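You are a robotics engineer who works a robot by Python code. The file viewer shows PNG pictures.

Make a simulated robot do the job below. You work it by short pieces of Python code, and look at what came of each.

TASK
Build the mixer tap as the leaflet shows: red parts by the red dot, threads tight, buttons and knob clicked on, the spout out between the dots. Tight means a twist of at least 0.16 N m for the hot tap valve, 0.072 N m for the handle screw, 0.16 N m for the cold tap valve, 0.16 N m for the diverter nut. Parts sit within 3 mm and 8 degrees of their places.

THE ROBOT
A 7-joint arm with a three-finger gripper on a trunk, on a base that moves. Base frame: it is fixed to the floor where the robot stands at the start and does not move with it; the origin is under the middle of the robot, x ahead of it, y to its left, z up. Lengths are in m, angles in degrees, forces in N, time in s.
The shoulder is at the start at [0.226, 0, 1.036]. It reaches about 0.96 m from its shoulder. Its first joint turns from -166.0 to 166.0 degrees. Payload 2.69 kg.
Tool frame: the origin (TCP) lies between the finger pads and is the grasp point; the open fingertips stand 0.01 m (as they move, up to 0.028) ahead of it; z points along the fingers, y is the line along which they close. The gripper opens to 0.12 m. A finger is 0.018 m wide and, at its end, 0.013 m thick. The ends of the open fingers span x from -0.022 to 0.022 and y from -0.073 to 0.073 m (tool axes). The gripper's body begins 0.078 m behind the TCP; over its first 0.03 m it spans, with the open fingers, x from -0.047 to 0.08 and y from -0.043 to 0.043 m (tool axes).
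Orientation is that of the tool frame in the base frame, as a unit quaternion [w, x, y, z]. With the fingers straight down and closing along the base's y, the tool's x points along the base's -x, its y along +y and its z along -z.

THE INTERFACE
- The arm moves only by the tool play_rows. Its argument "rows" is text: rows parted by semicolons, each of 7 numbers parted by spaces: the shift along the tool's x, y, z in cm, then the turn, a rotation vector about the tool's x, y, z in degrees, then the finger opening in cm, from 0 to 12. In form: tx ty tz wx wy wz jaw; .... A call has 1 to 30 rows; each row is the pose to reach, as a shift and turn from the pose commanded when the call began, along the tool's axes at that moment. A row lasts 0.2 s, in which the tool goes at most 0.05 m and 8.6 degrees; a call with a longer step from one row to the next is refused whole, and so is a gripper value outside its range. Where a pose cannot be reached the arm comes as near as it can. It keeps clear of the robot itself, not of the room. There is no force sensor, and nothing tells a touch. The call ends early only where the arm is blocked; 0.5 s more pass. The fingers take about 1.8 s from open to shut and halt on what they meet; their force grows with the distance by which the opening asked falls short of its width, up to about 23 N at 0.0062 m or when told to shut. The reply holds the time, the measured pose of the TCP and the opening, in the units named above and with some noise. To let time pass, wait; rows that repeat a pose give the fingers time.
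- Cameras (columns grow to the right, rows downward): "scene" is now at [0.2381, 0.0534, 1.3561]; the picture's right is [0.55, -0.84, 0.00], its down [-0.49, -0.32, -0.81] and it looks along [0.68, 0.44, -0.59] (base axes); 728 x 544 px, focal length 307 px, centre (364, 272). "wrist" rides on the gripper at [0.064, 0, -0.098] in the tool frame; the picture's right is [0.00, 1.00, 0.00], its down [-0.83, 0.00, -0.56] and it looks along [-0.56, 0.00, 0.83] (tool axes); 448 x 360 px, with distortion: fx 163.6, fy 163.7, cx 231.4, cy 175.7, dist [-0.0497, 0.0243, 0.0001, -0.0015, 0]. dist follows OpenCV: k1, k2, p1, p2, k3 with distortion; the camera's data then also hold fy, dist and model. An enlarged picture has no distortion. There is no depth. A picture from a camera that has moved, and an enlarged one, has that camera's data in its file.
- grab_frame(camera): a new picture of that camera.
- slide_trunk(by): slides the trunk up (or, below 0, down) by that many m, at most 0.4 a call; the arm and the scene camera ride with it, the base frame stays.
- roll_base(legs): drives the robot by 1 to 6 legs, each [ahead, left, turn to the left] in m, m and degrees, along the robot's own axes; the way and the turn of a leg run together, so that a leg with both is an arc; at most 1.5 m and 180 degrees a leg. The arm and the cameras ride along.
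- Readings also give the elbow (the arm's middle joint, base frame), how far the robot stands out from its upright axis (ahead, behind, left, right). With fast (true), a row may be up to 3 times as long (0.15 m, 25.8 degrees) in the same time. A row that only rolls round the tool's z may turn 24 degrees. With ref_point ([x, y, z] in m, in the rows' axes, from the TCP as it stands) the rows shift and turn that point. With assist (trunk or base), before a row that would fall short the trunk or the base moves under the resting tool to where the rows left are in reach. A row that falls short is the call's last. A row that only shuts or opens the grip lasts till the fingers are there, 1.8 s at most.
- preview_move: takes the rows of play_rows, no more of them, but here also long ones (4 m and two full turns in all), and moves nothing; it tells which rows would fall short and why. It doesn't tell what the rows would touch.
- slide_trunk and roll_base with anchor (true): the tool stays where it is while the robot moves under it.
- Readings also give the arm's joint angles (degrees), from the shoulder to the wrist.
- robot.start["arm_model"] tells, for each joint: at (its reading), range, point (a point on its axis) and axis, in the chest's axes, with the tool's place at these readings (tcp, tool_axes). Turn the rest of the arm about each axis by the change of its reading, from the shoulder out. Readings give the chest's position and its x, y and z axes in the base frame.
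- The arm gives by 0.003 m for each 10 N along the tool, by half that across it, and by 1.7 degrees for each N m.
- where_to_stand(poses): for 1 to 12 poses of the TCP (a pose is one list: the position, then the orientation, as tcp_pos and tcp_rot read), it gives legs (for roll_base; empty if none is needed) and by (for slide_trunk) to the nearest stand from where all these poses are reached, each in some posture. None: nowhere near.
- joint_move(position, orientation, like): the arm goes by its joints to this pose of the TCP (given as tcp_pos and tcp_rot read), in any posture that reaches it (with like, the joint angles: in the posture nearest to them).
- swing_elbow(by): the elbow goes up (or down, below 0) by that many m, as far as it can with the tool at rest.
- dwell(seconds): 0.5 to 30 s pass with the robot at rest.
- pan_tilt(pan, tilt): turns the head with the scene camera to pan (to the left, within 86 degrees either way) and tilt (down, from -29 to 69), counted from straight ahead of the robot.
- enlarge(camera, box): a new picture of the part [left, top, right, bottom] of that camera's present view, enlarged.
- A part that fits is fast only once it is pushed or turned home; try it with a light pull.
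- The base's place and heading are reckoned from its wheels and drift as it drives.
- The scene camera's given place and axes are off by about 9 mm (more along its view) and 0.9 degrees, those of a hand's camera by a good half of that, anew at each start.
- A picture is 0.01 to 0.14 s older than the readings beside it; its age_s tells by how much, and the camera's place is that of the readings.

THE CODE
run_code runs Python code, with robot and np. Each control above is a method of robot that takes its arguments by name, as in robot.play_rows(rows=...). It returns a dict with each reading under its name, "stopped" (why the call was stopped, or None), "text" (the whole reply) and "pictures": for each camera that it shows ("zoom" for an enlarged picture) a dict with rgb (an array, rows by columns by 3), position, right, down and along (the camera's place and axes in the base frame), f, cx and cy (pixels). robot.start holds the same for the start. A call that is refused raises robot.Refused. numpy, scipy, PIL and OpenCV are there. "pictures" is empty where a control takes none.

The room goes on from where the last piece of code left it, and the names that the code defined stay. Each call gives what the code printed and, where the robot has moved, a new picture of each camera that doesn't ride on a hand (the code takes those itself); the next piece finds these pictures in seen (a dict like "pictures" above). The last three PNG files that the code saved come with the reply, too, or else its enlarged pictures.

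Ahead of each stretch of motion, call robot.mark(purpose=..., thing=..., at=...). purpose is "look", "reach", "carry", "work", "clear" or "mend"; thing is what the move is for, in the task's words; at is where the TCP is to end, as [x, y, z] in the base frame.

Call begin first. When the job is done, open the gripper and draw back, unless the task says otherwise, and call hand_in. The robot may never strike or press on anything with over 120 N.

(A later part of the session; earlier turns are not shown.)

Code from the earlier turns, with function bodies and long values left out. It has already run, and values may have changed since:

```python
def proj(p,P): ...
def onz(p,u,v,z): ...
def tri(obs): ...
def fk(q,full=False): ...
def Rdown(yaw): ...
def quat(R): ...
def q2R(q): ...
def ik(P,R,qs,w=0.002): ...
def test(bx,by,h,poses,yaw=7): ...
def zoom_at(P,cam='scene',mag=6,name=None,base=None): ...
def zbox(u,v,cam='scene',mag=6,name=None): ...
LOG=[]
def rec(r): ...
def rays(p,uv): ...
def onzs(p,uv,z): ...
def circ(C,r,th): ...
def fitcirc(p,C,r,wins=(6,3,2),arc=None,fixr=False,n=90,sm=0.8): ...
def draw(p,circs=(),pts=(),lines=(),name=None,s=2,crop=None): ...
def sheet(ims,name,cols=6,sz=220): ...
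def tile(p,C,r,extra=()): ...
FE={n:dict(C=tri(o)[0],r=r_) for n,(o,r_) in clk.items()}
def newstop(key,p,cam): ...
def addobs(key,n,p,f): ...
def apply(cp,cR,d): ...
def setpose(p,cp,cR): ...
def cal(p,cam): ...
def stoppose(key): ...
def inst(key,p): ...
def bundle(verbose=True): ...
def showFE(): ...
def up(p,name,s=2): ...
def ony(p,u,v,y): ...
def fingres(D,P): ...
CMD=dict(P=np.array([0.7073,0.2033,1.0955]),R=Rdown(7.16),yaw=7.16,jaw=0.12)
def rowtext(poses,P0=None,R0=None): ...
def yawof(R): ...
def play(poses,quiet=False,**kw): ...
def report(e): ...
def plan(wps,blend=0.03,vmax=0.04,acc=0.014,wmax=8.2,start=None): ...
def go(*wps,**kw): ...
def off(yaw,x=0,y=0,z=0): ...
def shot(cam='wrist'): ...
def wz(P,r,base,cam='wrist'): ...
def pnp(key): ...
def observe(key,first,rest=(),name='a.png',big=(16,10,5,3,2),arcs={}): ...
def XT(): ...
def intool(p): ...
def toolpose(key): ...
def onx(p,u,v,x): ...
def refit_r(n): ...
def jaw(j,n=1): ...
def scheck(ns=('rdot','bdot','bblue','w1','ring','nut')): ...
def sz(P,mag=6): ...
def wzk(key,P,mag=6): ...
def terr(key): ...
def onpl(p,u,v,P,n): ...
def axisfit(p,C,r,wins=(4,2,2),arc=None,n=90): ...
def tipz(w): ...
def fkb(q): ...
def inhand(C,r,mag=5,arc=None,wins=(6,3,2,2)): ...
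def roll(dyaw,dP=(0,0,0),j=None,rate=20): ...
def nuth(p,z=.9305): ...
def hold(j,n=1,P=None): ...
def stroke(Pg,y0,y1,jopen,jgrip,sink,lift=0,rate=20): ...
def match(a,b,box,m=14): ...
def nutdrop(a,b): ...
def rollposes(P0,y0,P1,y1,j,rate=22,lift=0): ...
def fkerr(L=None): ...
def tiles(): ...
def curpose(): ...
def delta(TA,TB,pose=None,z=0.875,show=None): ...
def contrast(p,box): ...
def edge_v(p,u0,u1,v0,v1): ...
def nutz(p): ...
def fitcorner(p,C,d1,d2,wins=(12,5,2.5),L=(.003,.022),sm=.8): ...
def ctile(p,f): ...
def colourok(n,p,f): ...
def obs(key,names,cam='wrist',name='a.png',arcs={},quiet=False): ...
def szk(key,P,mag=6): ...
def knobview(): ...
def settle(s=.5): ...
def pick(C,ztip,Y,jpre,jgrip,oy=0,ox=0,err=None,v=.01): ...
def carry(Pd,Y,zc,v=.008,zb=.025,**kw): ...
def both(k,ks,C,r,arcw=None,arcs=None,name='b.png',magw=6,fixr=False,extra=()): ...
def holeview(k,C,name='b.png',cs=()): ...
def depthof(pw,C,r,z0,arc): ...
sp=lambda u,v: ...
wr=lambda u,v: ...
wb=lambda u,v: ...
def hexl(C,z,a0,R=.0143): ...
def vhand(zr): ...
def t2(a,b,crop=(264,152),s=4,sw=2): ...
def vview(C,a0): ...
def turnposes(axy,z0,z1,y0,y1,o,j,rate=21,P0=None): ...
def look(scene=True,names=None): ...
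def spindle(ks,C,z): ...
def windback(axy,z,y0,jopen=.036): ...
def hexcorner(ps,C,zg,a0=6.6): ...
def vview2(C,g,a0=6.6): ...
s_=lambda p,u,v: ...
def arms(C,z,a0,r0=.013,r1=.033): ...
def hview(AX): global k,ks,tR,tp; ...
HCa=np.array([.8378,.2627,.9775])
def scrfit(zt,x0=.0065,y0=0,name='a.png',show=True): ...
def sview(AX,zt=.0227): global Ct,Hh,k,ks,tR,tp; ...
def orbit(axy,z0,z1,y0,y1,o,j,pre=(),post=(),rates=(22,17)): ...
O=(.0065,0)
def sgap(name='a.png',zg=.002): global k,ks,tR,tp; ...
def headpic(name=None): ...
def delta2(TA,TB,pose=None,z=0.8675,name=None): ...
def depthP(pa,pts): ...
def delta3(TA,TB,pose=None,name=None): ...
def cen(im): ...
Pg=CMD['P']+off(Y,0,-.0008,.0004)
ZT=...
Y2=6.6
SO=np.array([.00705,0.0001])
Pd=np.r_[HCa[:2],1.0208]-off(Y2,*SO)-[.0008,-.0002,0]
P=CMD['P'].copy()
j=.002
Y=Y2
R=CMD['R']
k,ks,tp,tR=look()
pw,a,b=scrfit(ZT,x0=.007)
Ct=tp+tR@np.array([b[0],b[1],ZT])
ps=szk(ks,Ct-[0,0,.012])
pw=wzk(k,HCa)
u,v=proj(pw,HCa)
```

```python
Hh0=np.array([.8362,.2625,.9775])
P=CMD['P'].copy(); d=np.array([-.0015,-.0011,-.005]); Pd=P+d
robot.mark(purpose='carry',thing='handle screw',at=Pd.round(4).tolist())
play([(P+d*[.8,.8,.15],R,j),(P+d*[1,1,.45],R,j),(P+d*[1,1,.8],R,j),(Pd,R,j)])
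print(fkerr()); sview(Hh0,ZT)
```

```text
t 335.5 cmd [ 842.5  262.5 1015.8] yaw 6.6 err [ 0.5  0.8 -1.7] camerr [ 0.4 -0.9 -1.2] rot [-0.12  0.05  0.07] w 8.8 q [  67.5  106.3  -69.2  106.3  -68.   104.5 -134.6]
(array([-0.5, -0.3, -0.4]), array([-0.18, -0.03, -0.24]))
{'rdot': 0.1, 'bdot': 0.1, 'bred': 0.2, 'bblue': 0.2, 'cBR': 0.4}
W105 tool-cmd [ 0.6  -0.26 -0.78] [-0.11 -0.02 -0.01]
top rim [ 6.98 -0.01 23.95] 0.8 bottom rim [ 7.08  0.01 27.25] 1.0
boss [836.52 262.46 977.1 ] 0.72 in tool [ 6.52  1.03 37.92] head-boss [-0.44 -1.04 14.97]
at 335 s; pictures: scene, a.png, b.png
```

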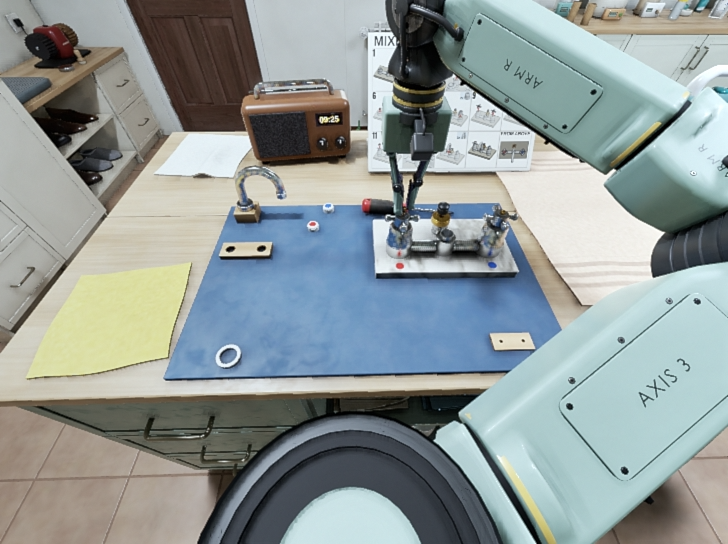

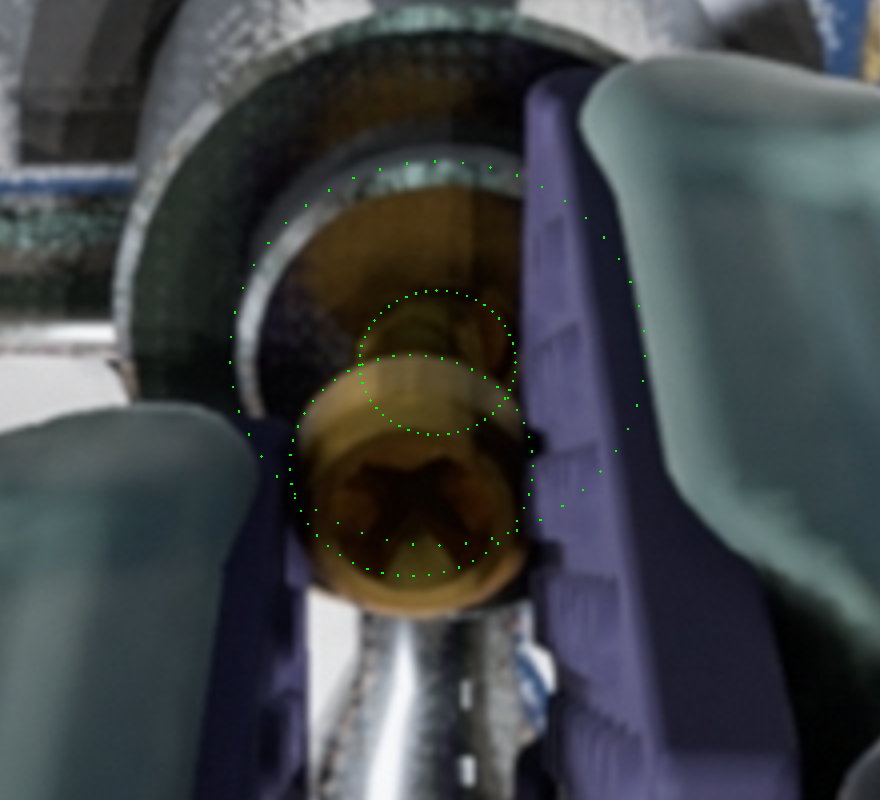

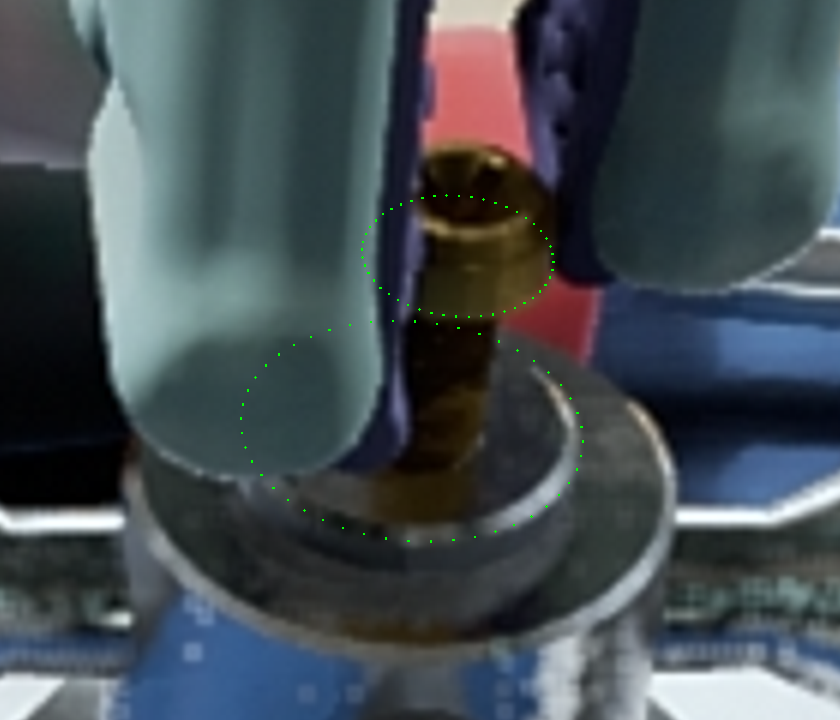

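```python
P=CMD['P'].copy(); d=np.array([.0008,.0007,-.0045]); Pd=P+d
robot.mark(purpose='carry',thing='handle screw',at=Pd.round(4).tolist())
play([(P+d*[.7,.7,.1],R,j),(P+d*[1,1,.3],R,j),(P+d*[1,1,.6],R,j),(P+d*[1,1,.9],R,j),(Pd,R,j)])
print(fkerr()); sview(Hh0+[.0005,0,0],ZT)
```

```text
t 336.7 cmd [ 843.3  263.2 1011.3] yaw 6.6 err [0.6 0.7 0. ] camerr [ 1.9 -0.2  0.4] rot [-0.21 -0.03  0.05] w 8.8 q [  67.1  106.   -69.6  106.3  -68.4  104.2 -134.4]
(array([0.6, 1.2, 0.4]), array([-0.11, -0.04, -0.24]))
{'rdot': 0.2, 'bdot': 0.0, 'bred': 0.2, 'bblue': 0.0, 'cBR': 0.2}
W106 tool-cmd [ 1.2   0.65 -0.13] [-0.17 -0.   -0.  ]
top rim [ 6.7  -0.84 23.95] 0.57 bottom rim [ 7.09  0.   27.25] 1.0
boss [837.53 263.89 977.1 ] 0.54 in tool [ 6.92  0.93 34.07] head-boss [-0.06 -0.91 11.12]
at 337 s; pictures: scene, a.png, b.png
```

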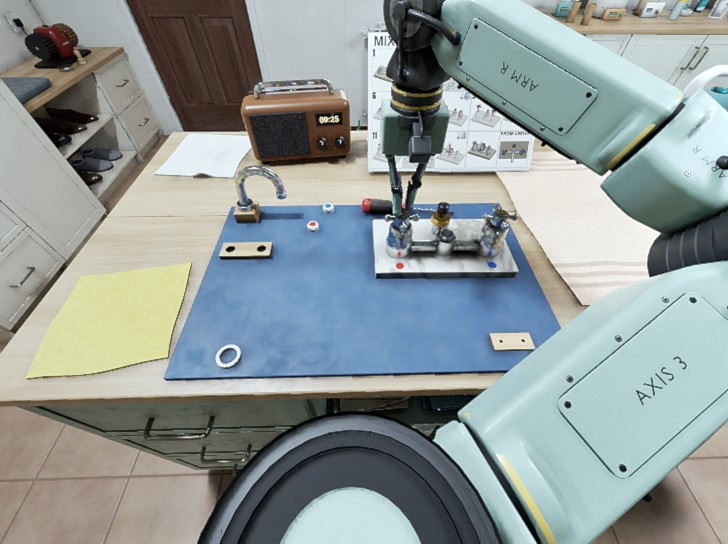

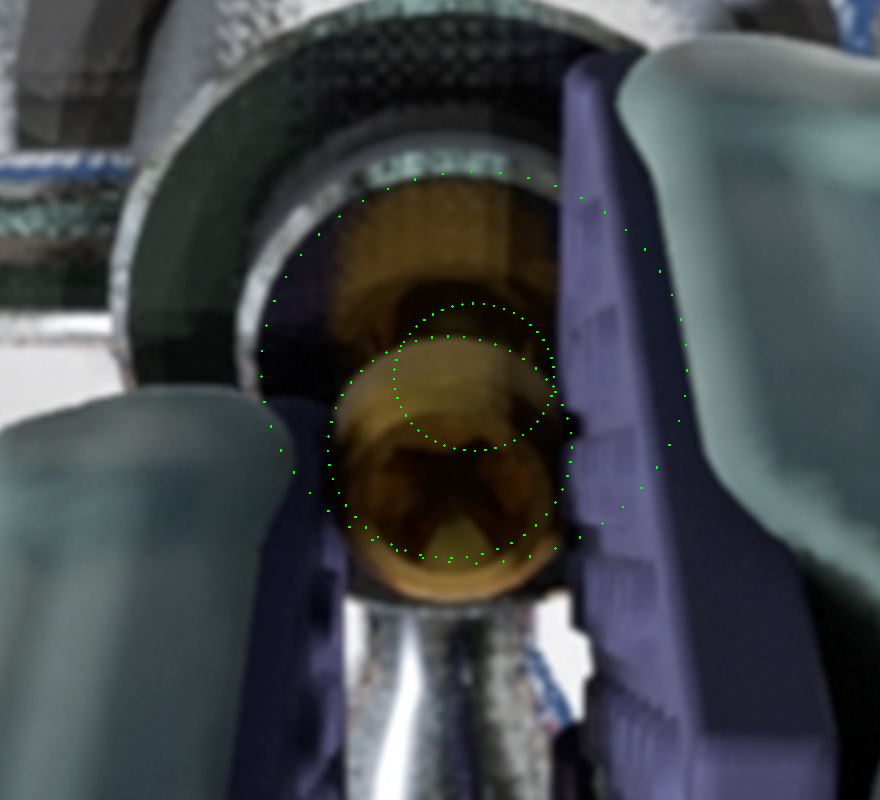

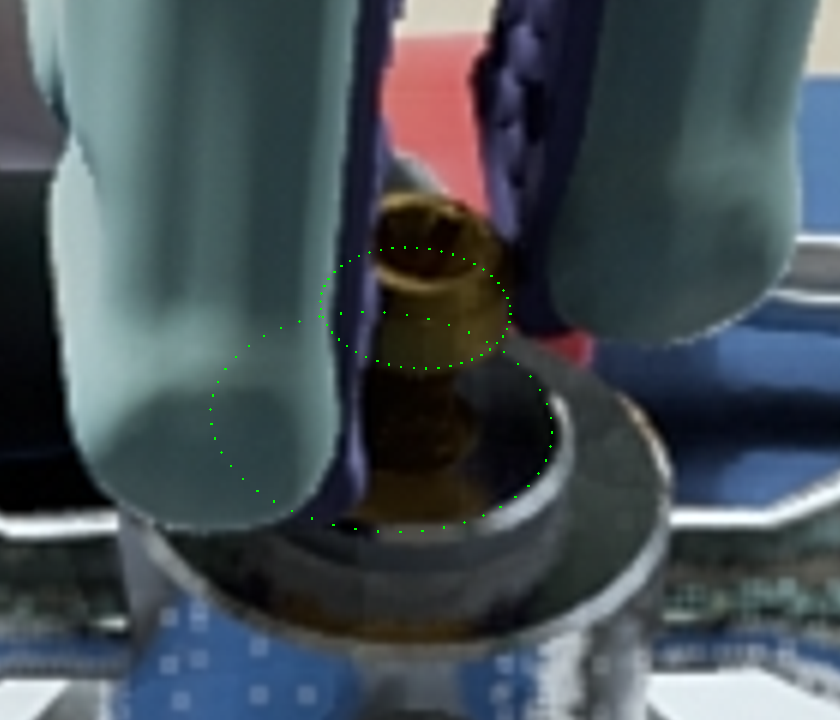

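```python
P=CMD['P'].copy(); d=np.array([-.0002,-.0003,-.0042]); Pd=P+d
robot.mark(purpose='carry',thing='handle screw',at=Pd.round(4).tolist())
play([(P+d*.45,R,j),(P+d*.85,R,j),(Pd,R,j)])
print(fkerr()); sview(Hh0+[.0003,0,0],ZT); I0=headpic(); print(Ct*1e3)
```

```text
t 337.4 cmd [ 843.1  262.9 1007.1] yaw 6.6 err [2.1 1.  3.1] camerr [1.8 0.5 0.7] rot [-0.19 -0.03  0.06] w 8.8 q [  67.3  105.7  -69.8  106.7  -68.7  103.9 -134.4]
(array([0.6, 1. , 1.3]), array([-0.06, -0.12, -0.21]))
{'rdot': 0.2, 'bdot': 0.0, 'bred': 0.1, 'bblue': 0.3, 'cBR': 0.2}
W107 tool-cmd [1.05 0.55 1.19] [-0.15 -0.05  0.01]
top rim [ 7.15  0.08 23.95] 0.88 bottom rim [ 7.17  0.01 27.25] 1.0
boss [837.44 263.67 977.1 ] 0.63 in tool [ 6.68  1.07 31.18] head-boss [-0.37 -1.09  8.23]
[837.0705 262.5866 985.3302]
at 337 s; pictures: scene, a.png, b.png
```

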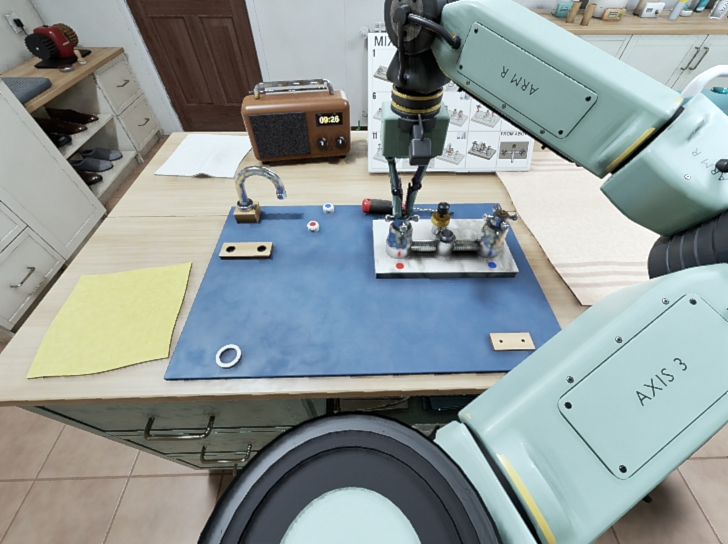

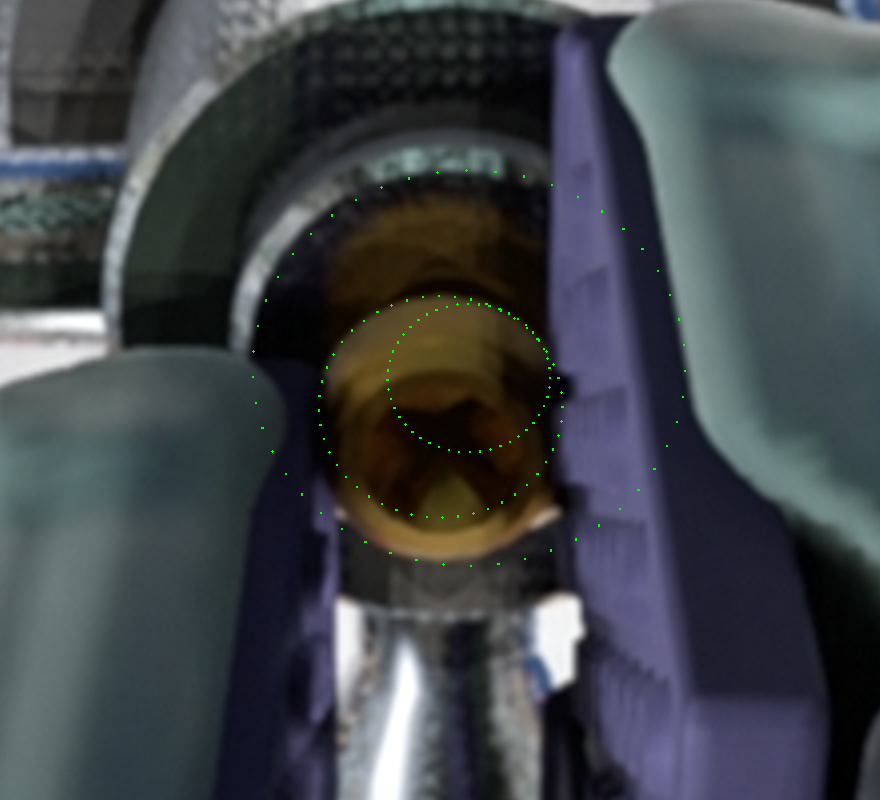

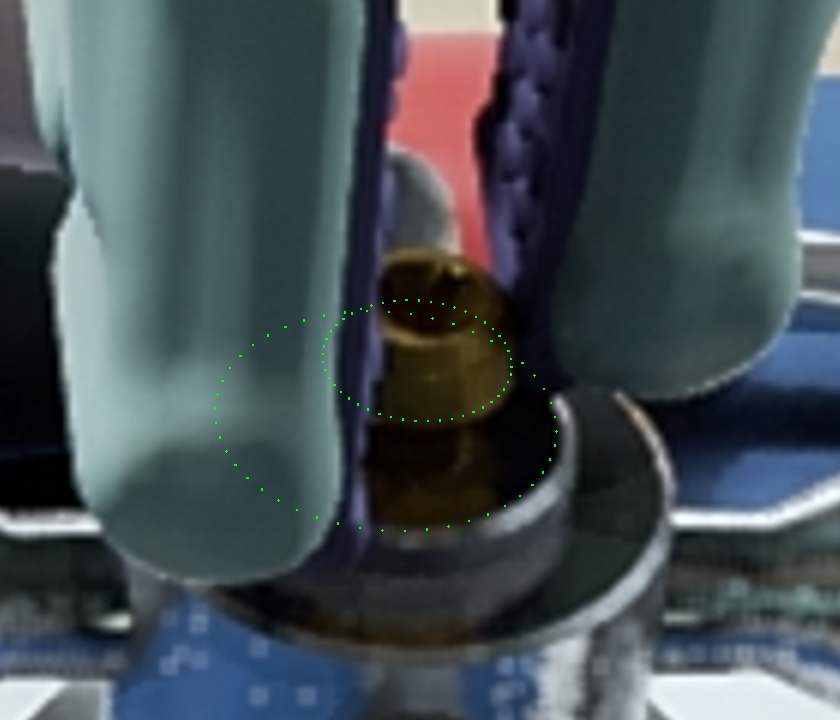

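```python
AXh=np.array([.83615,.26235])
robot.mark(purpose='work',thing='handle screw',at=(np.r_[AXh,1.007]-off(-293.4,*O)).round(4).tolist())
r=orbit(AXh,1.0071,1.0069,6.6,-293.4,(.0071,0),.002,rates=(15.5,14.5,13.5)); TURN=300*(r is not None)
print(fkerr(),TURN)
I1=headpic(); k,ks,tp,tR=look(); pw,a,b=scrfit(ZT,x0=.007,show=False)
if r is not None and LOG[-1]['w']>.0078:
    orbit(AXh,1.0084,1.0082,-293.4,6.6,O,.015,pre=[(CMD['P']+[0,0,.001],CMD['R'],.015)],rates=(17,16,15))
    print(fkerr()); sgap(zg=.0025,name='b.png'); I2=headpic()
sheet([('before',I0),('after',I1)],'a.png',cols=2,sz=600)
```

```text
t 342.0 cmd [ 839.   268.9 1006.9] yaw -293.4 err [1.3 0.  2. ] camerr [ 0.5 -0.6  0.7] rot [-0.1  -0.09  0.07] w 8.8 q [ 70.4 115.3 -75.9 107.6 -61.7  94.6 162.4]
(array([ 0.6, -0.2,  0.6]), array([-0.04, -0.09, -0.3 ])) 300
{'rdot': 0.0, 'ring': 0.0}
W108 tool-cmd [ 0.98 -0.    0.87] [-0.07 -0.11  0.06]
top rim [ 6.96  0.9  23.95] 0.7 bottom rim [ 7.23  0.02 27.25] 1.0
refused 17 row 6 steps farther than a row can; nothing moved
t 346.6 cmd [ 842.6  263.1 1008.2] yaw 6.6 err [ 0.4 -0.1  1.2] camerr [ 0.7 -0.6  0.6] rot [-0.09  0.16  0.45] w 14.9 q [  67.5  106.1  -70.1  106.6  -68.3  103.7 -135.1]
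(array([ 0.6, -0.2,  0.2]), array([-0.11,  0.11,  0.21]))
{'rdot': 0.2, 'bdot': 0.1, 'bred': 0.0, 'bblue': 0.2, 'cBR': 0.3}
W109 tool-cmd [ 1.63 -0.41  0.35] [-0.05  0.14  0.46]
boss in tool [ 7.8   1.02 31.05] 0.93 head [ 7.02  0.82 28.55] 1.0 gap mm 4.12
at 347 s; pictures: scene, b.png, a.png
```

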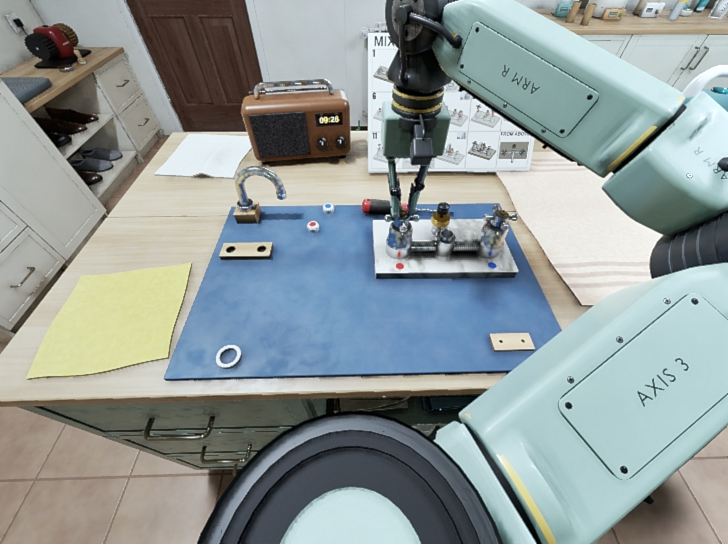

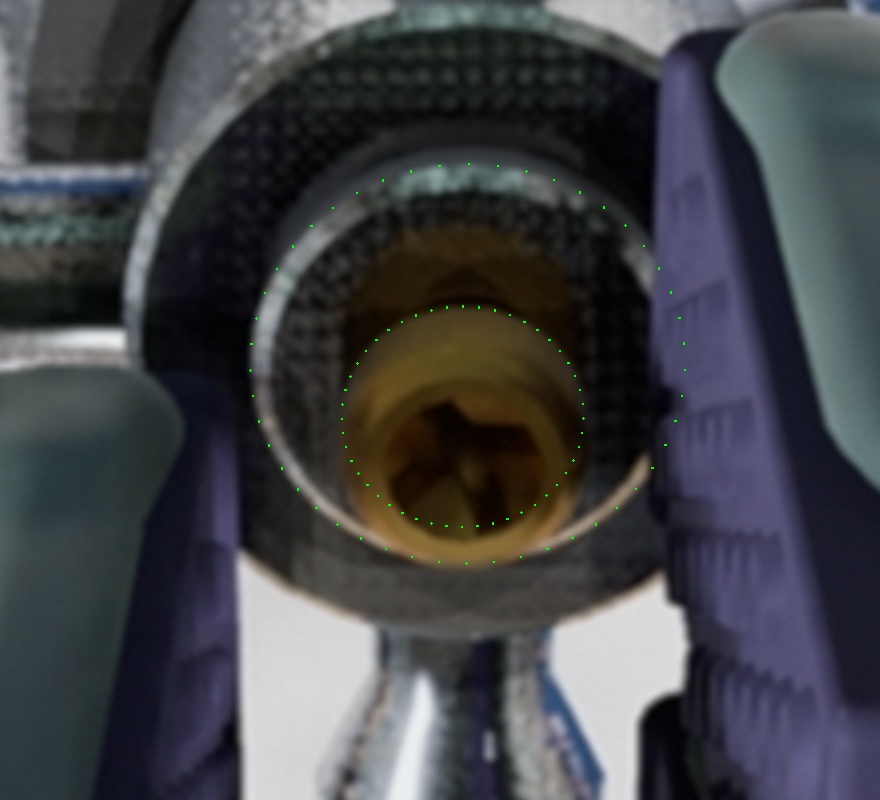

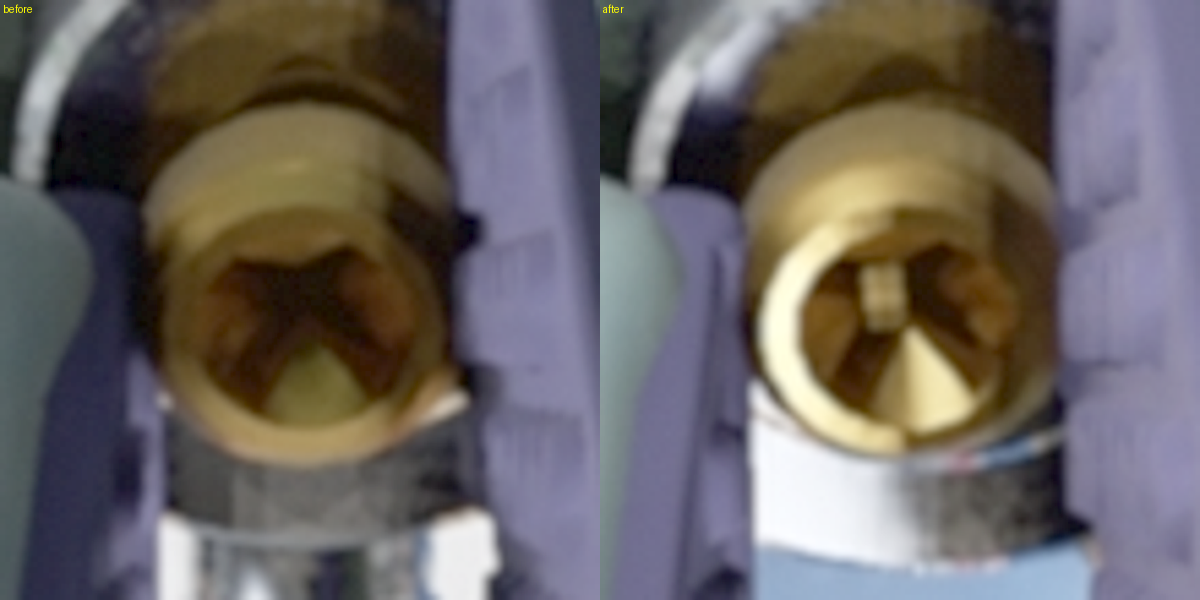

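```python
AXh=np.array([.8361,.2625]); ims=[]
for z0 in (1.0076,1.0072):
    Ia=headpic()
    robot.mark(purpose='work',thing='handle screw',at=(np.r_[AXh,1.007]-off(-293.4,*O)).round(4).tolist())
    P=np.r_[CMD['P'][:2],z0]
    r=orbit(AXh,z0,z0-.0006,6.6,-293.4,O,.001,pre=[(P,CMD['R'],.001)],rates=(16,15,14)); TURN+=300*(r is not None)
    ims+=[('before',Ia),('after %d'%TURN,headpic())]
    if r is None or LOG[-1]['w']<.0078: break
    orbit(AXh,1.0082,1.0079,-293.4,6.6,O,.015,pre=[(CMD['P']+[0,0,.001],CMD['R'],.015)],rates=(16,15))
    h,g=sgap(zg=.0018,name='b.png')
    if not(.005<g[0]<.0079 and abs(g[1])<.0016): break
sheet(ims,'a.png',cols=2,sz=450)
```

```text
t 351.6 cmd [ 838.7  268.5 1007. ] yaw -293.4 err [0.4 0.7 1.2] camerr [1.  0.4 1.3] rot [-0.02 -0.19  0.23] w 8.7 q [ 70.6 115.8 -76.1 107.6 -61.2  94.2 161.9]
t 356.3 cmd [ 842.6  263.2 1007.9] yaw 6.6 err [0.1 0.2 1.1] camerr [0.  0.6 0.3] rot [-0.03 -0.03  0.46] w 14.8 q [  67.6  106.1  -70.1  106.9  -68.3  103.5 -134.9]
{'rdot': 0.1, 'bdot': 0.1, 'bred': 0.1, 'bblue': 0.0, 'cBR': 0.2}
W110 tool-cmd [ 0.75 -0.01 -0.09] [-0.06 -0.03  0.39]
boss in tool [ 7.04  0.37 30.31] 0.9 head [ 6.19  0.16 28.51] 1.0 gap mm 3.57
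t 361.3 cmd [ 838.7  268.5 1006.6] yaw -293.4 err [ 0.5 -0.8 -0. ] camerr [ 2.3 -0.2 -0.8] rot [0.07 0.11 0.02] w 8.6 q [ 70.6 115.4 -76.1 107.6 -61.3  94.4 162. ]
t 365.9 cmd [ 842.6  263.2 1007.9] yaw 6.6 err [0.3 0.6 0.9] camerr [ 1.7  1.1 -0.1] rot [-0.1   0.24  0.47] w 15.0 q [  67.4  106.1  -70.2  106.7  -68.2  103.6 -134.9]
{'rdot': 0.1, 'bdot': 0.1, 'bred': 0.1, 'bblue': 0.1, 'cBR': 0.1}
W111 tool-cmd [1.34 0.63 0.38] [-0.09  0.22  0.41]
boss in tool [ 7.53 -0.16 30.78] 0.9 head [ 6.98 -0.37 28.98] 1.0 gap mm 2.95
at 366 s; pictures: scene, b.png, a.png
```

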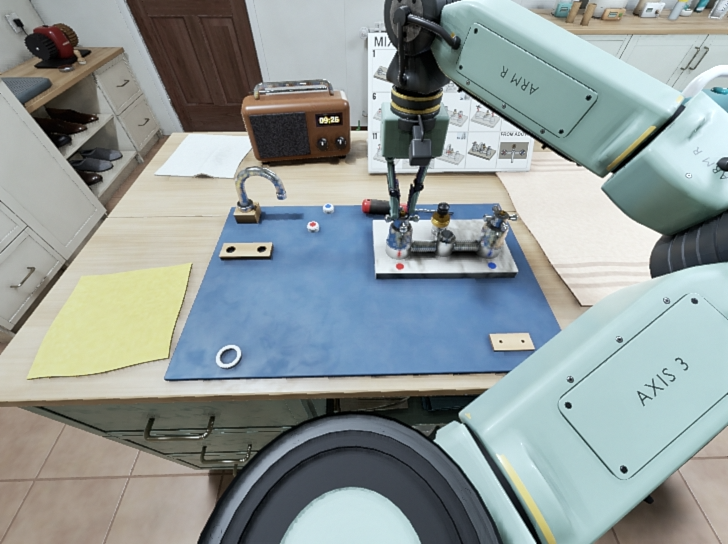

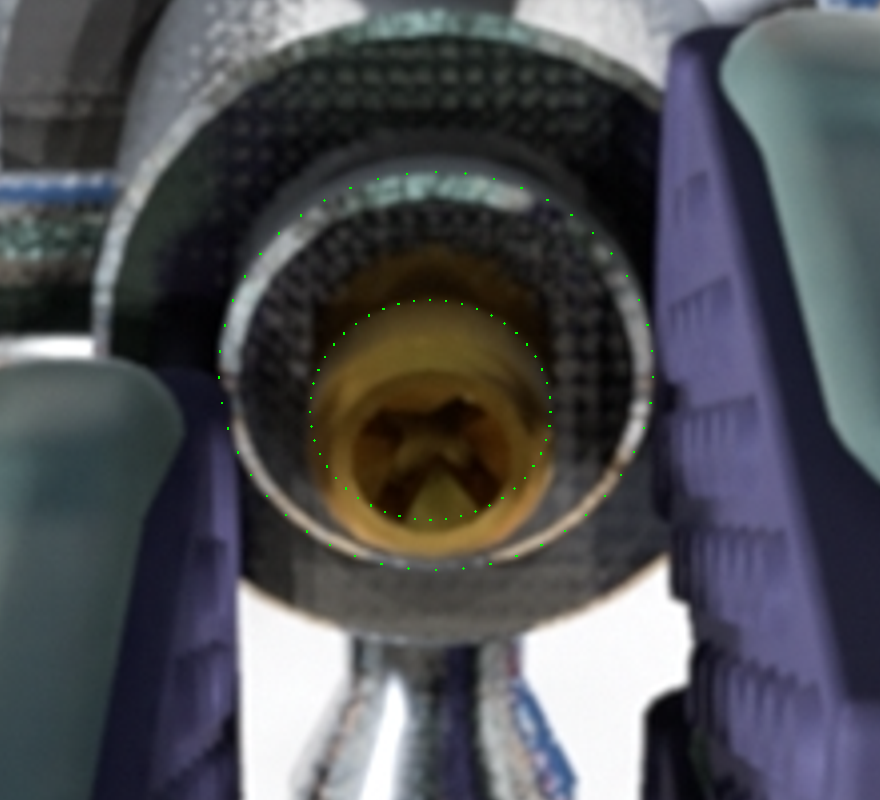

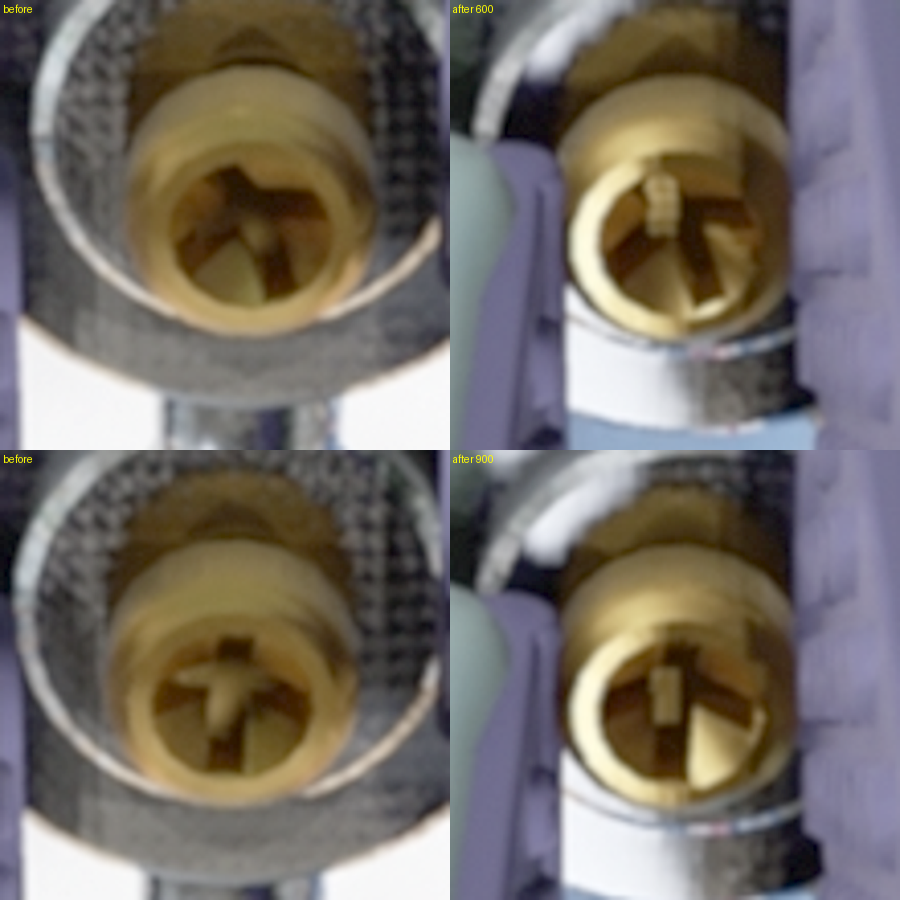

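```python
ims=[]
for z0 in (1.0069,):
    Ia=headpic()
    robot.mark(purpose='work',thing='handle screw',at=(np.r_[AXh,1.0065]-off(-293.4,*O)).round(4).tolist())
    P=np.r_[CMD['P'][:2],z0]
    r=orbit(AXh,z0,z0-.0005,6.6,-293.4,O,.001,pre=[(P,CMD['R'],.001)],rates=(16,15,14)); TURN+=300*(r is not None)
    ims+=[('before',Ia),('after %d'%TURN,headpic())]
    if r is None or LOG[-1]['w']<.0078: break
    orbit(AXh,1.0078,1.0073,-293.4,6.6,O,.015,pre=[(CMD['P']+[0,0,.001],CMD['R'],.015)],rates=(16,15))
    h,g=sgap(zg=.0006,name='b.png')
sheet(ims,'a.png',cols=2,sz=450)
ps=szk(ks,HCa); u,v=proj(ps,HCa); draw(ps,[],crop=[u-70,v-60,u+70,v+60],s=6,name='c.png')
```

```text
t 370.5 cmd [ 838.7  268.5 1006.4] yaw -293.4 err [ 0.9 -0.6  0.3] camerr [ 1.3 -2.3  0.4] rot [-0.01 -0.43  0.24] w 8.9 q [ 70.8 115.7 -76.1 108.1 -61.5  93.8 162. ]
t 375.3 cmd [ 842.6  263.2 1007.3] yaw 6.6 err [0.8 1.4 0.8] camerr [ 0.9  0.7 -0.1] rot [-0.11  0.22  0.14] w 14.7 q [  67.7  106.7  -70.7  106.7  -67.9  102.9 -134.9]
{'rdot': 0.0, 'bdot': 0.0, 'bred': 0.1, 'bblue': 0.1, 'cBR': 0.1}
W112 tool-cmd [ 1.36  0.23 -0.7 ] [-0.12  0.2   0.1 ]
boss in tool [ 7.49  0.18 29.1 ] 0.88 head [ 6.63 -0.03 28.5 ] 0.97 gap mm 2.39
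at 375 s; pictures: scene, b.png, a.png, c.png
```

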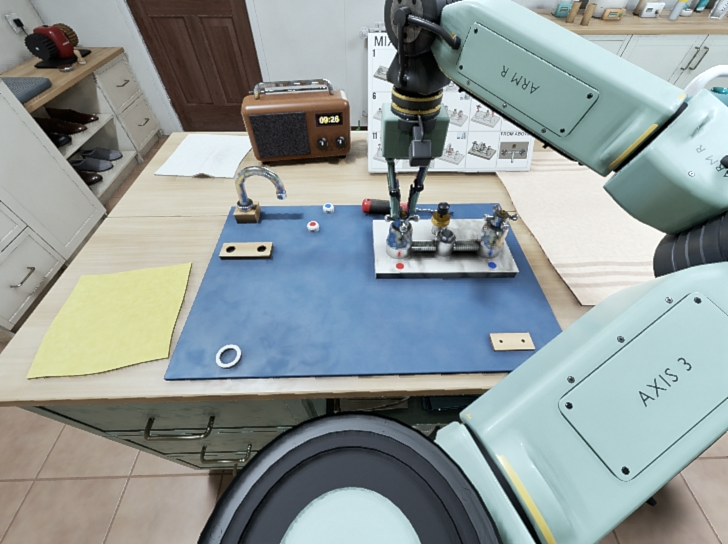

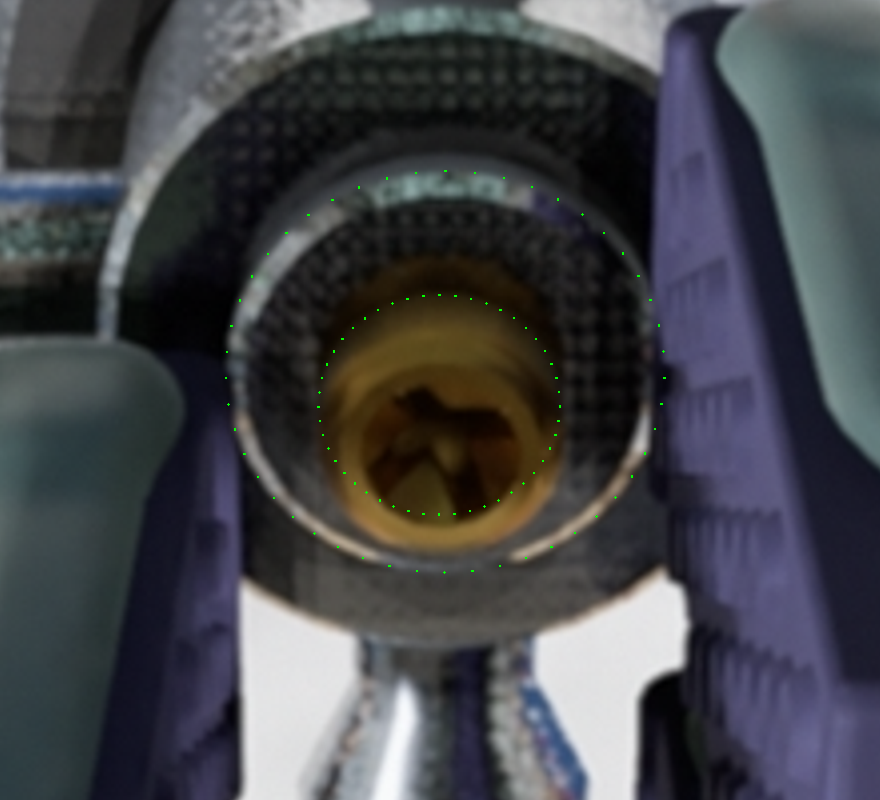

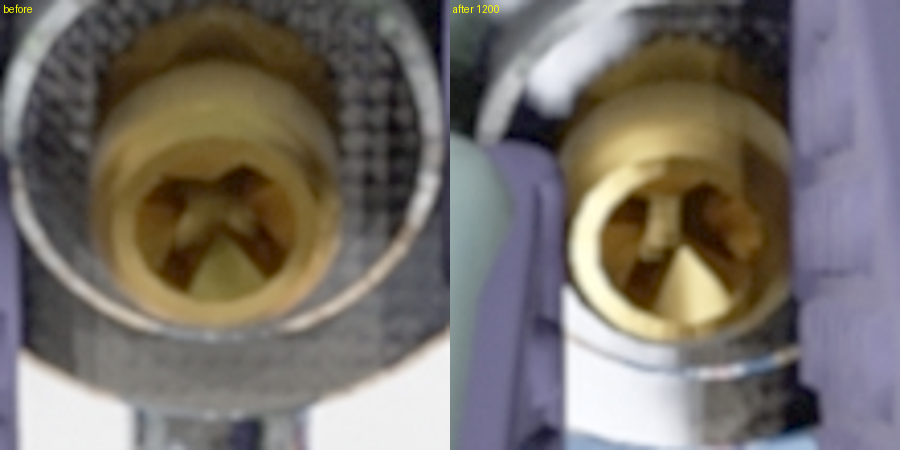

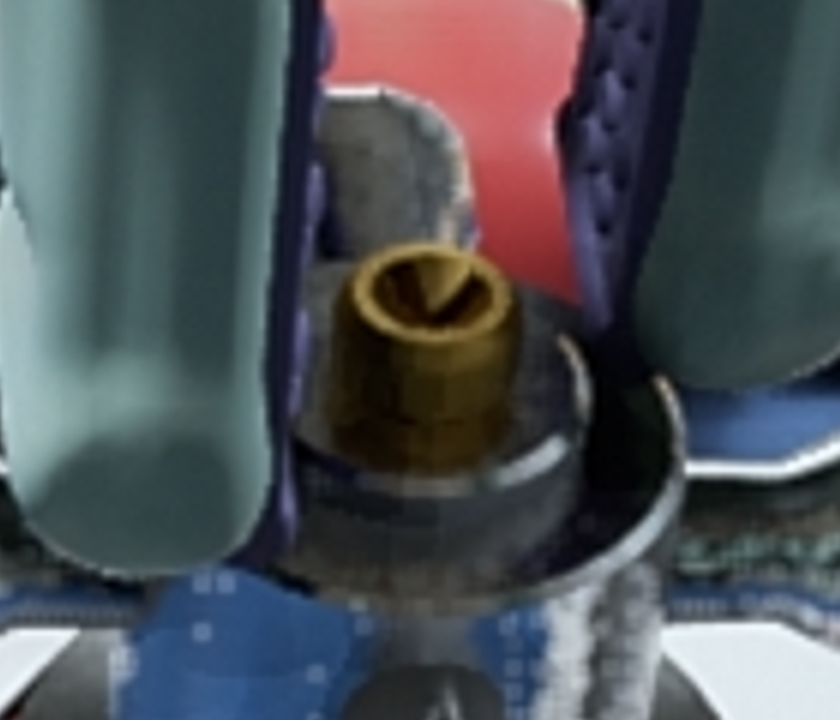

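```python
I0=headpic()
robot.mark(purpose='work',thing='handle screw',at=(np.r_[AXh,1.0065]-off(-293.4,*O)).round(4).tolist())
r=orbit(AXh,1.0072,1.0066,6.6,-293.4,O,0.0,pre=[(CMD['P'],CMD['R'],0.0)],rates=(16,15,14)); TURN+=300*(r is not None)
Q0=LOG[-1]['q']; T0=tiles(); I1=headpic(); print(fkerr(),[t['age_s'] for t in T0])
T1=tiles(); x=delta3(T0,T1)
sheet([('before',I0),('after',I1)],'a.png',cols=2,sz=600)
```

```text
t 380.4 cmd [ 838.7  268.5 1006.6] yaw -293.4 err [ 0.1 -0.6  0.7] camerr [ 1.1 -1.  -2. ] rot [ 0.   -0.1   0.04] w 8.7 q [ 70.8 116.  -76.5 107.9 -61.2  93.7 161.9]
(array([ 0.1, -0.3, -1. ]), array([-0.02, -0.06, -0.16])) [0.053, 0.053, 0.053, 0.053, 0.053]
n 160 shift mm [-0. -0.  0.] turn deg [ 0. -0. -0.] res 0.005 -> twist N m 0.000 +- 0.000
at 380 s; pictures: scene, a.png
```

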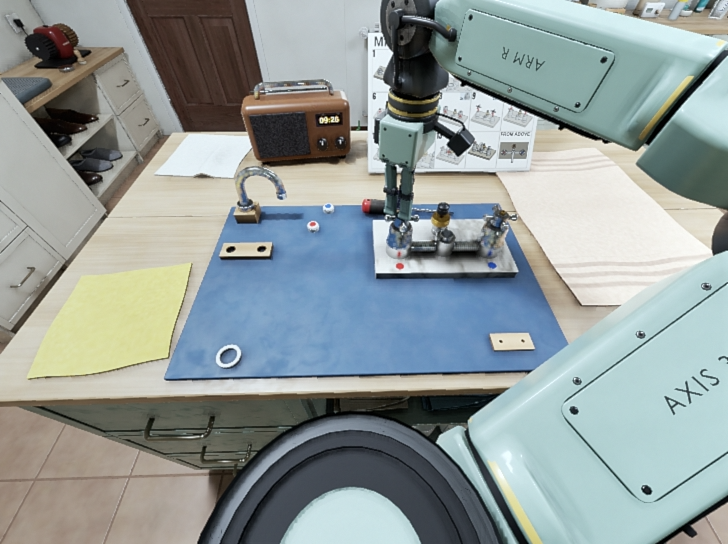

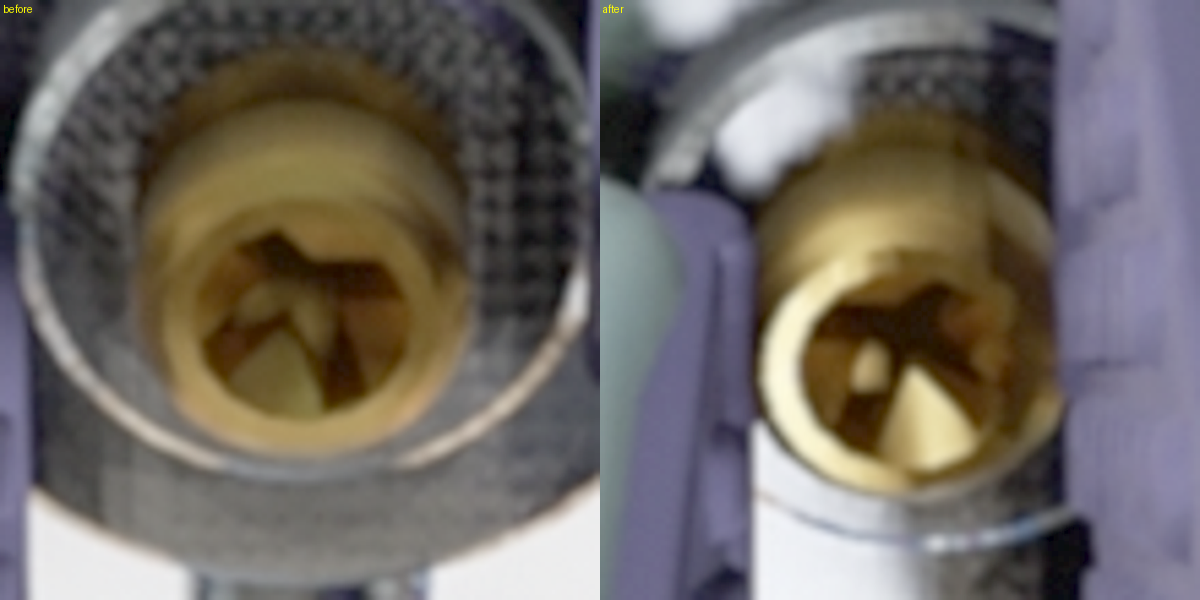

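```python
settle(.6); T1=tiles(); x1=delta3(T0,T1); print(LOG[-1]['q'])
robot.mark(purpose='clear',thing='handle screw',at=(CMD['P']+[0,0,.025]).round(4).tolist())
play(hold(.016)); T2=tiles(); x2=delta3(T1,T2); x3=delta3(T0,T2); print(fkerr())
```

```text
t 381.0 cmd [ 838.7  268.5 1006.6] yaw -293.4 err [ 0.1 -0.6  0.7] camerr [ 1.1 -1.1 -2. ] rot [-0.02 -0.1   0.  ] w 8.7 q [ 70.8 116.  -76.5 107.9 -61.2  93.7 161.9]
n 155 shift mm [-0.07  0.05 -0.02] turn deg [-0.039 -0.106 -0.176] res 0.046 -> twist N m 0.103 +- 0.001
[ 70.8 116.  -76.5 107.9 -61.2  93.7 161.9]
t 381.8 cmd [ 838.7  268.5 1006.6] yaw -293.4 err [ 0.7 -3.5  0.2] camerr [ 2.  -0.6  0. ] rot [-0.15  0.09  0.32] w 16.3 q [ 70.7 116.  -76.6 107.7 -61.2  93.8 161.6]
n 135 shift mm [ 0.99 -0.22  0.25] turn deg [-0.041  0.077  0.271] res 0.051 -> twist N m -0.159 +- 0.002
n 130 shift mm [ 0.91 -0.19  0.23] turn deg [-0.082 -0.03   0.096] res 0.033 -> twist N m -0.057 +- 0.001
(array([ 0.7, -0.8, -1. ]), array([-0.06,  0.03,  0.03]))
at 382 s; pictures: scene, 2595_zoom.png, 2596_zoom.png, 2597_zoom.png
```

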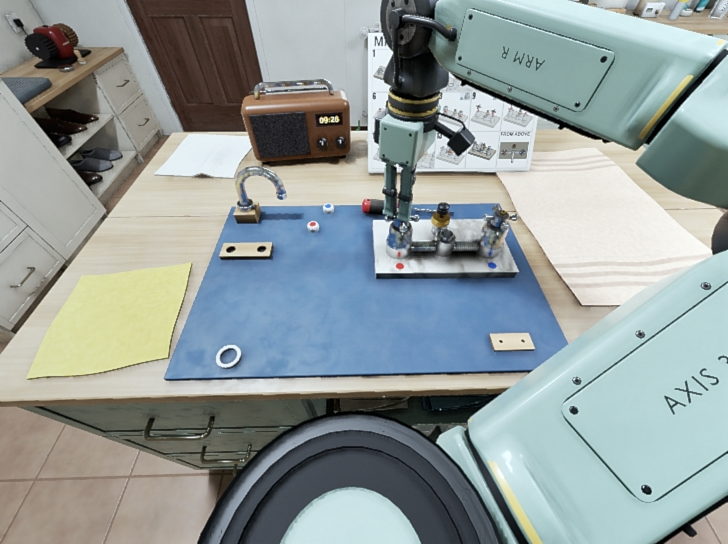

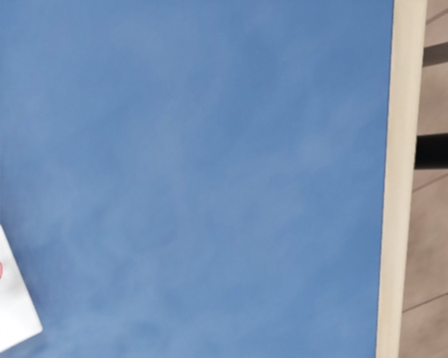

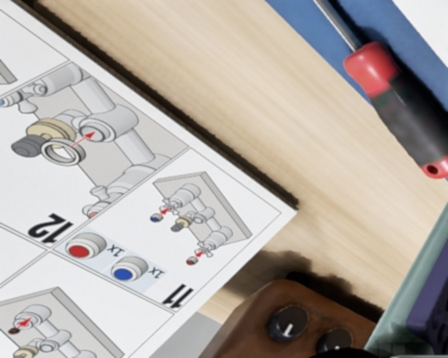

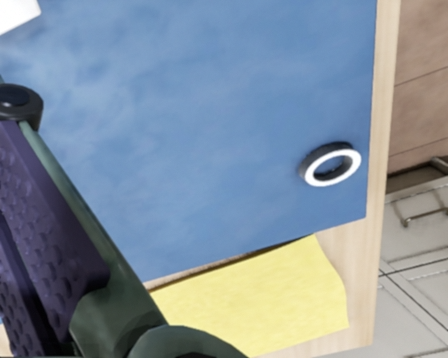

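```python
k,ks,tp,tR=look()
for n in ('bred','bblue','ring'): print(n,FE[n])
ps=szk(ks,[.93,.43,.875]); u,v=proj(ps,np.array([.93,.43,.875])); draw(ps,[],crop=[u-110,v-110,u+110,v+110],s=5,name='a.png'); PSb=ps
ps=szk(ks,FE['ring']['C']); u,v=proj(ps,FE['ring']['C']); draw(ps,[],crop=[u-110,v-110,u+110,v+110],s=5,name='b.png'); PSr=ps
PWr=wzk(k,FE['ring']['C']); up(PWr,'c.png')
```

```text
{'rdot': 0.1, 'bred': 0.2, 'ring': 0.1}
W113 tool-cmd [ 1.75 -1.09 -0.04] [-0.18  0.04  0.27]
bred {'C': array([0.9018, 0.4425, 0.8814]), 'r': 0.007443642028103084, 'sd': array([0.1883, 0.1853, 0.5199])}
bblue {'C': array([0.9654, 0.4207, 0.8814]), 'r': 0.007426223858320087, 'sd': array([0.1957, 0.1909, 0.5217])}
ring {'C': array([0.603 , 0.5099, 0.8756]), 'r': 0.018068826788027143, 'sd': array([0.2877, 0.2902, 0.5294])}
at 382 s; pictures: a.png, b.png, c.png
```

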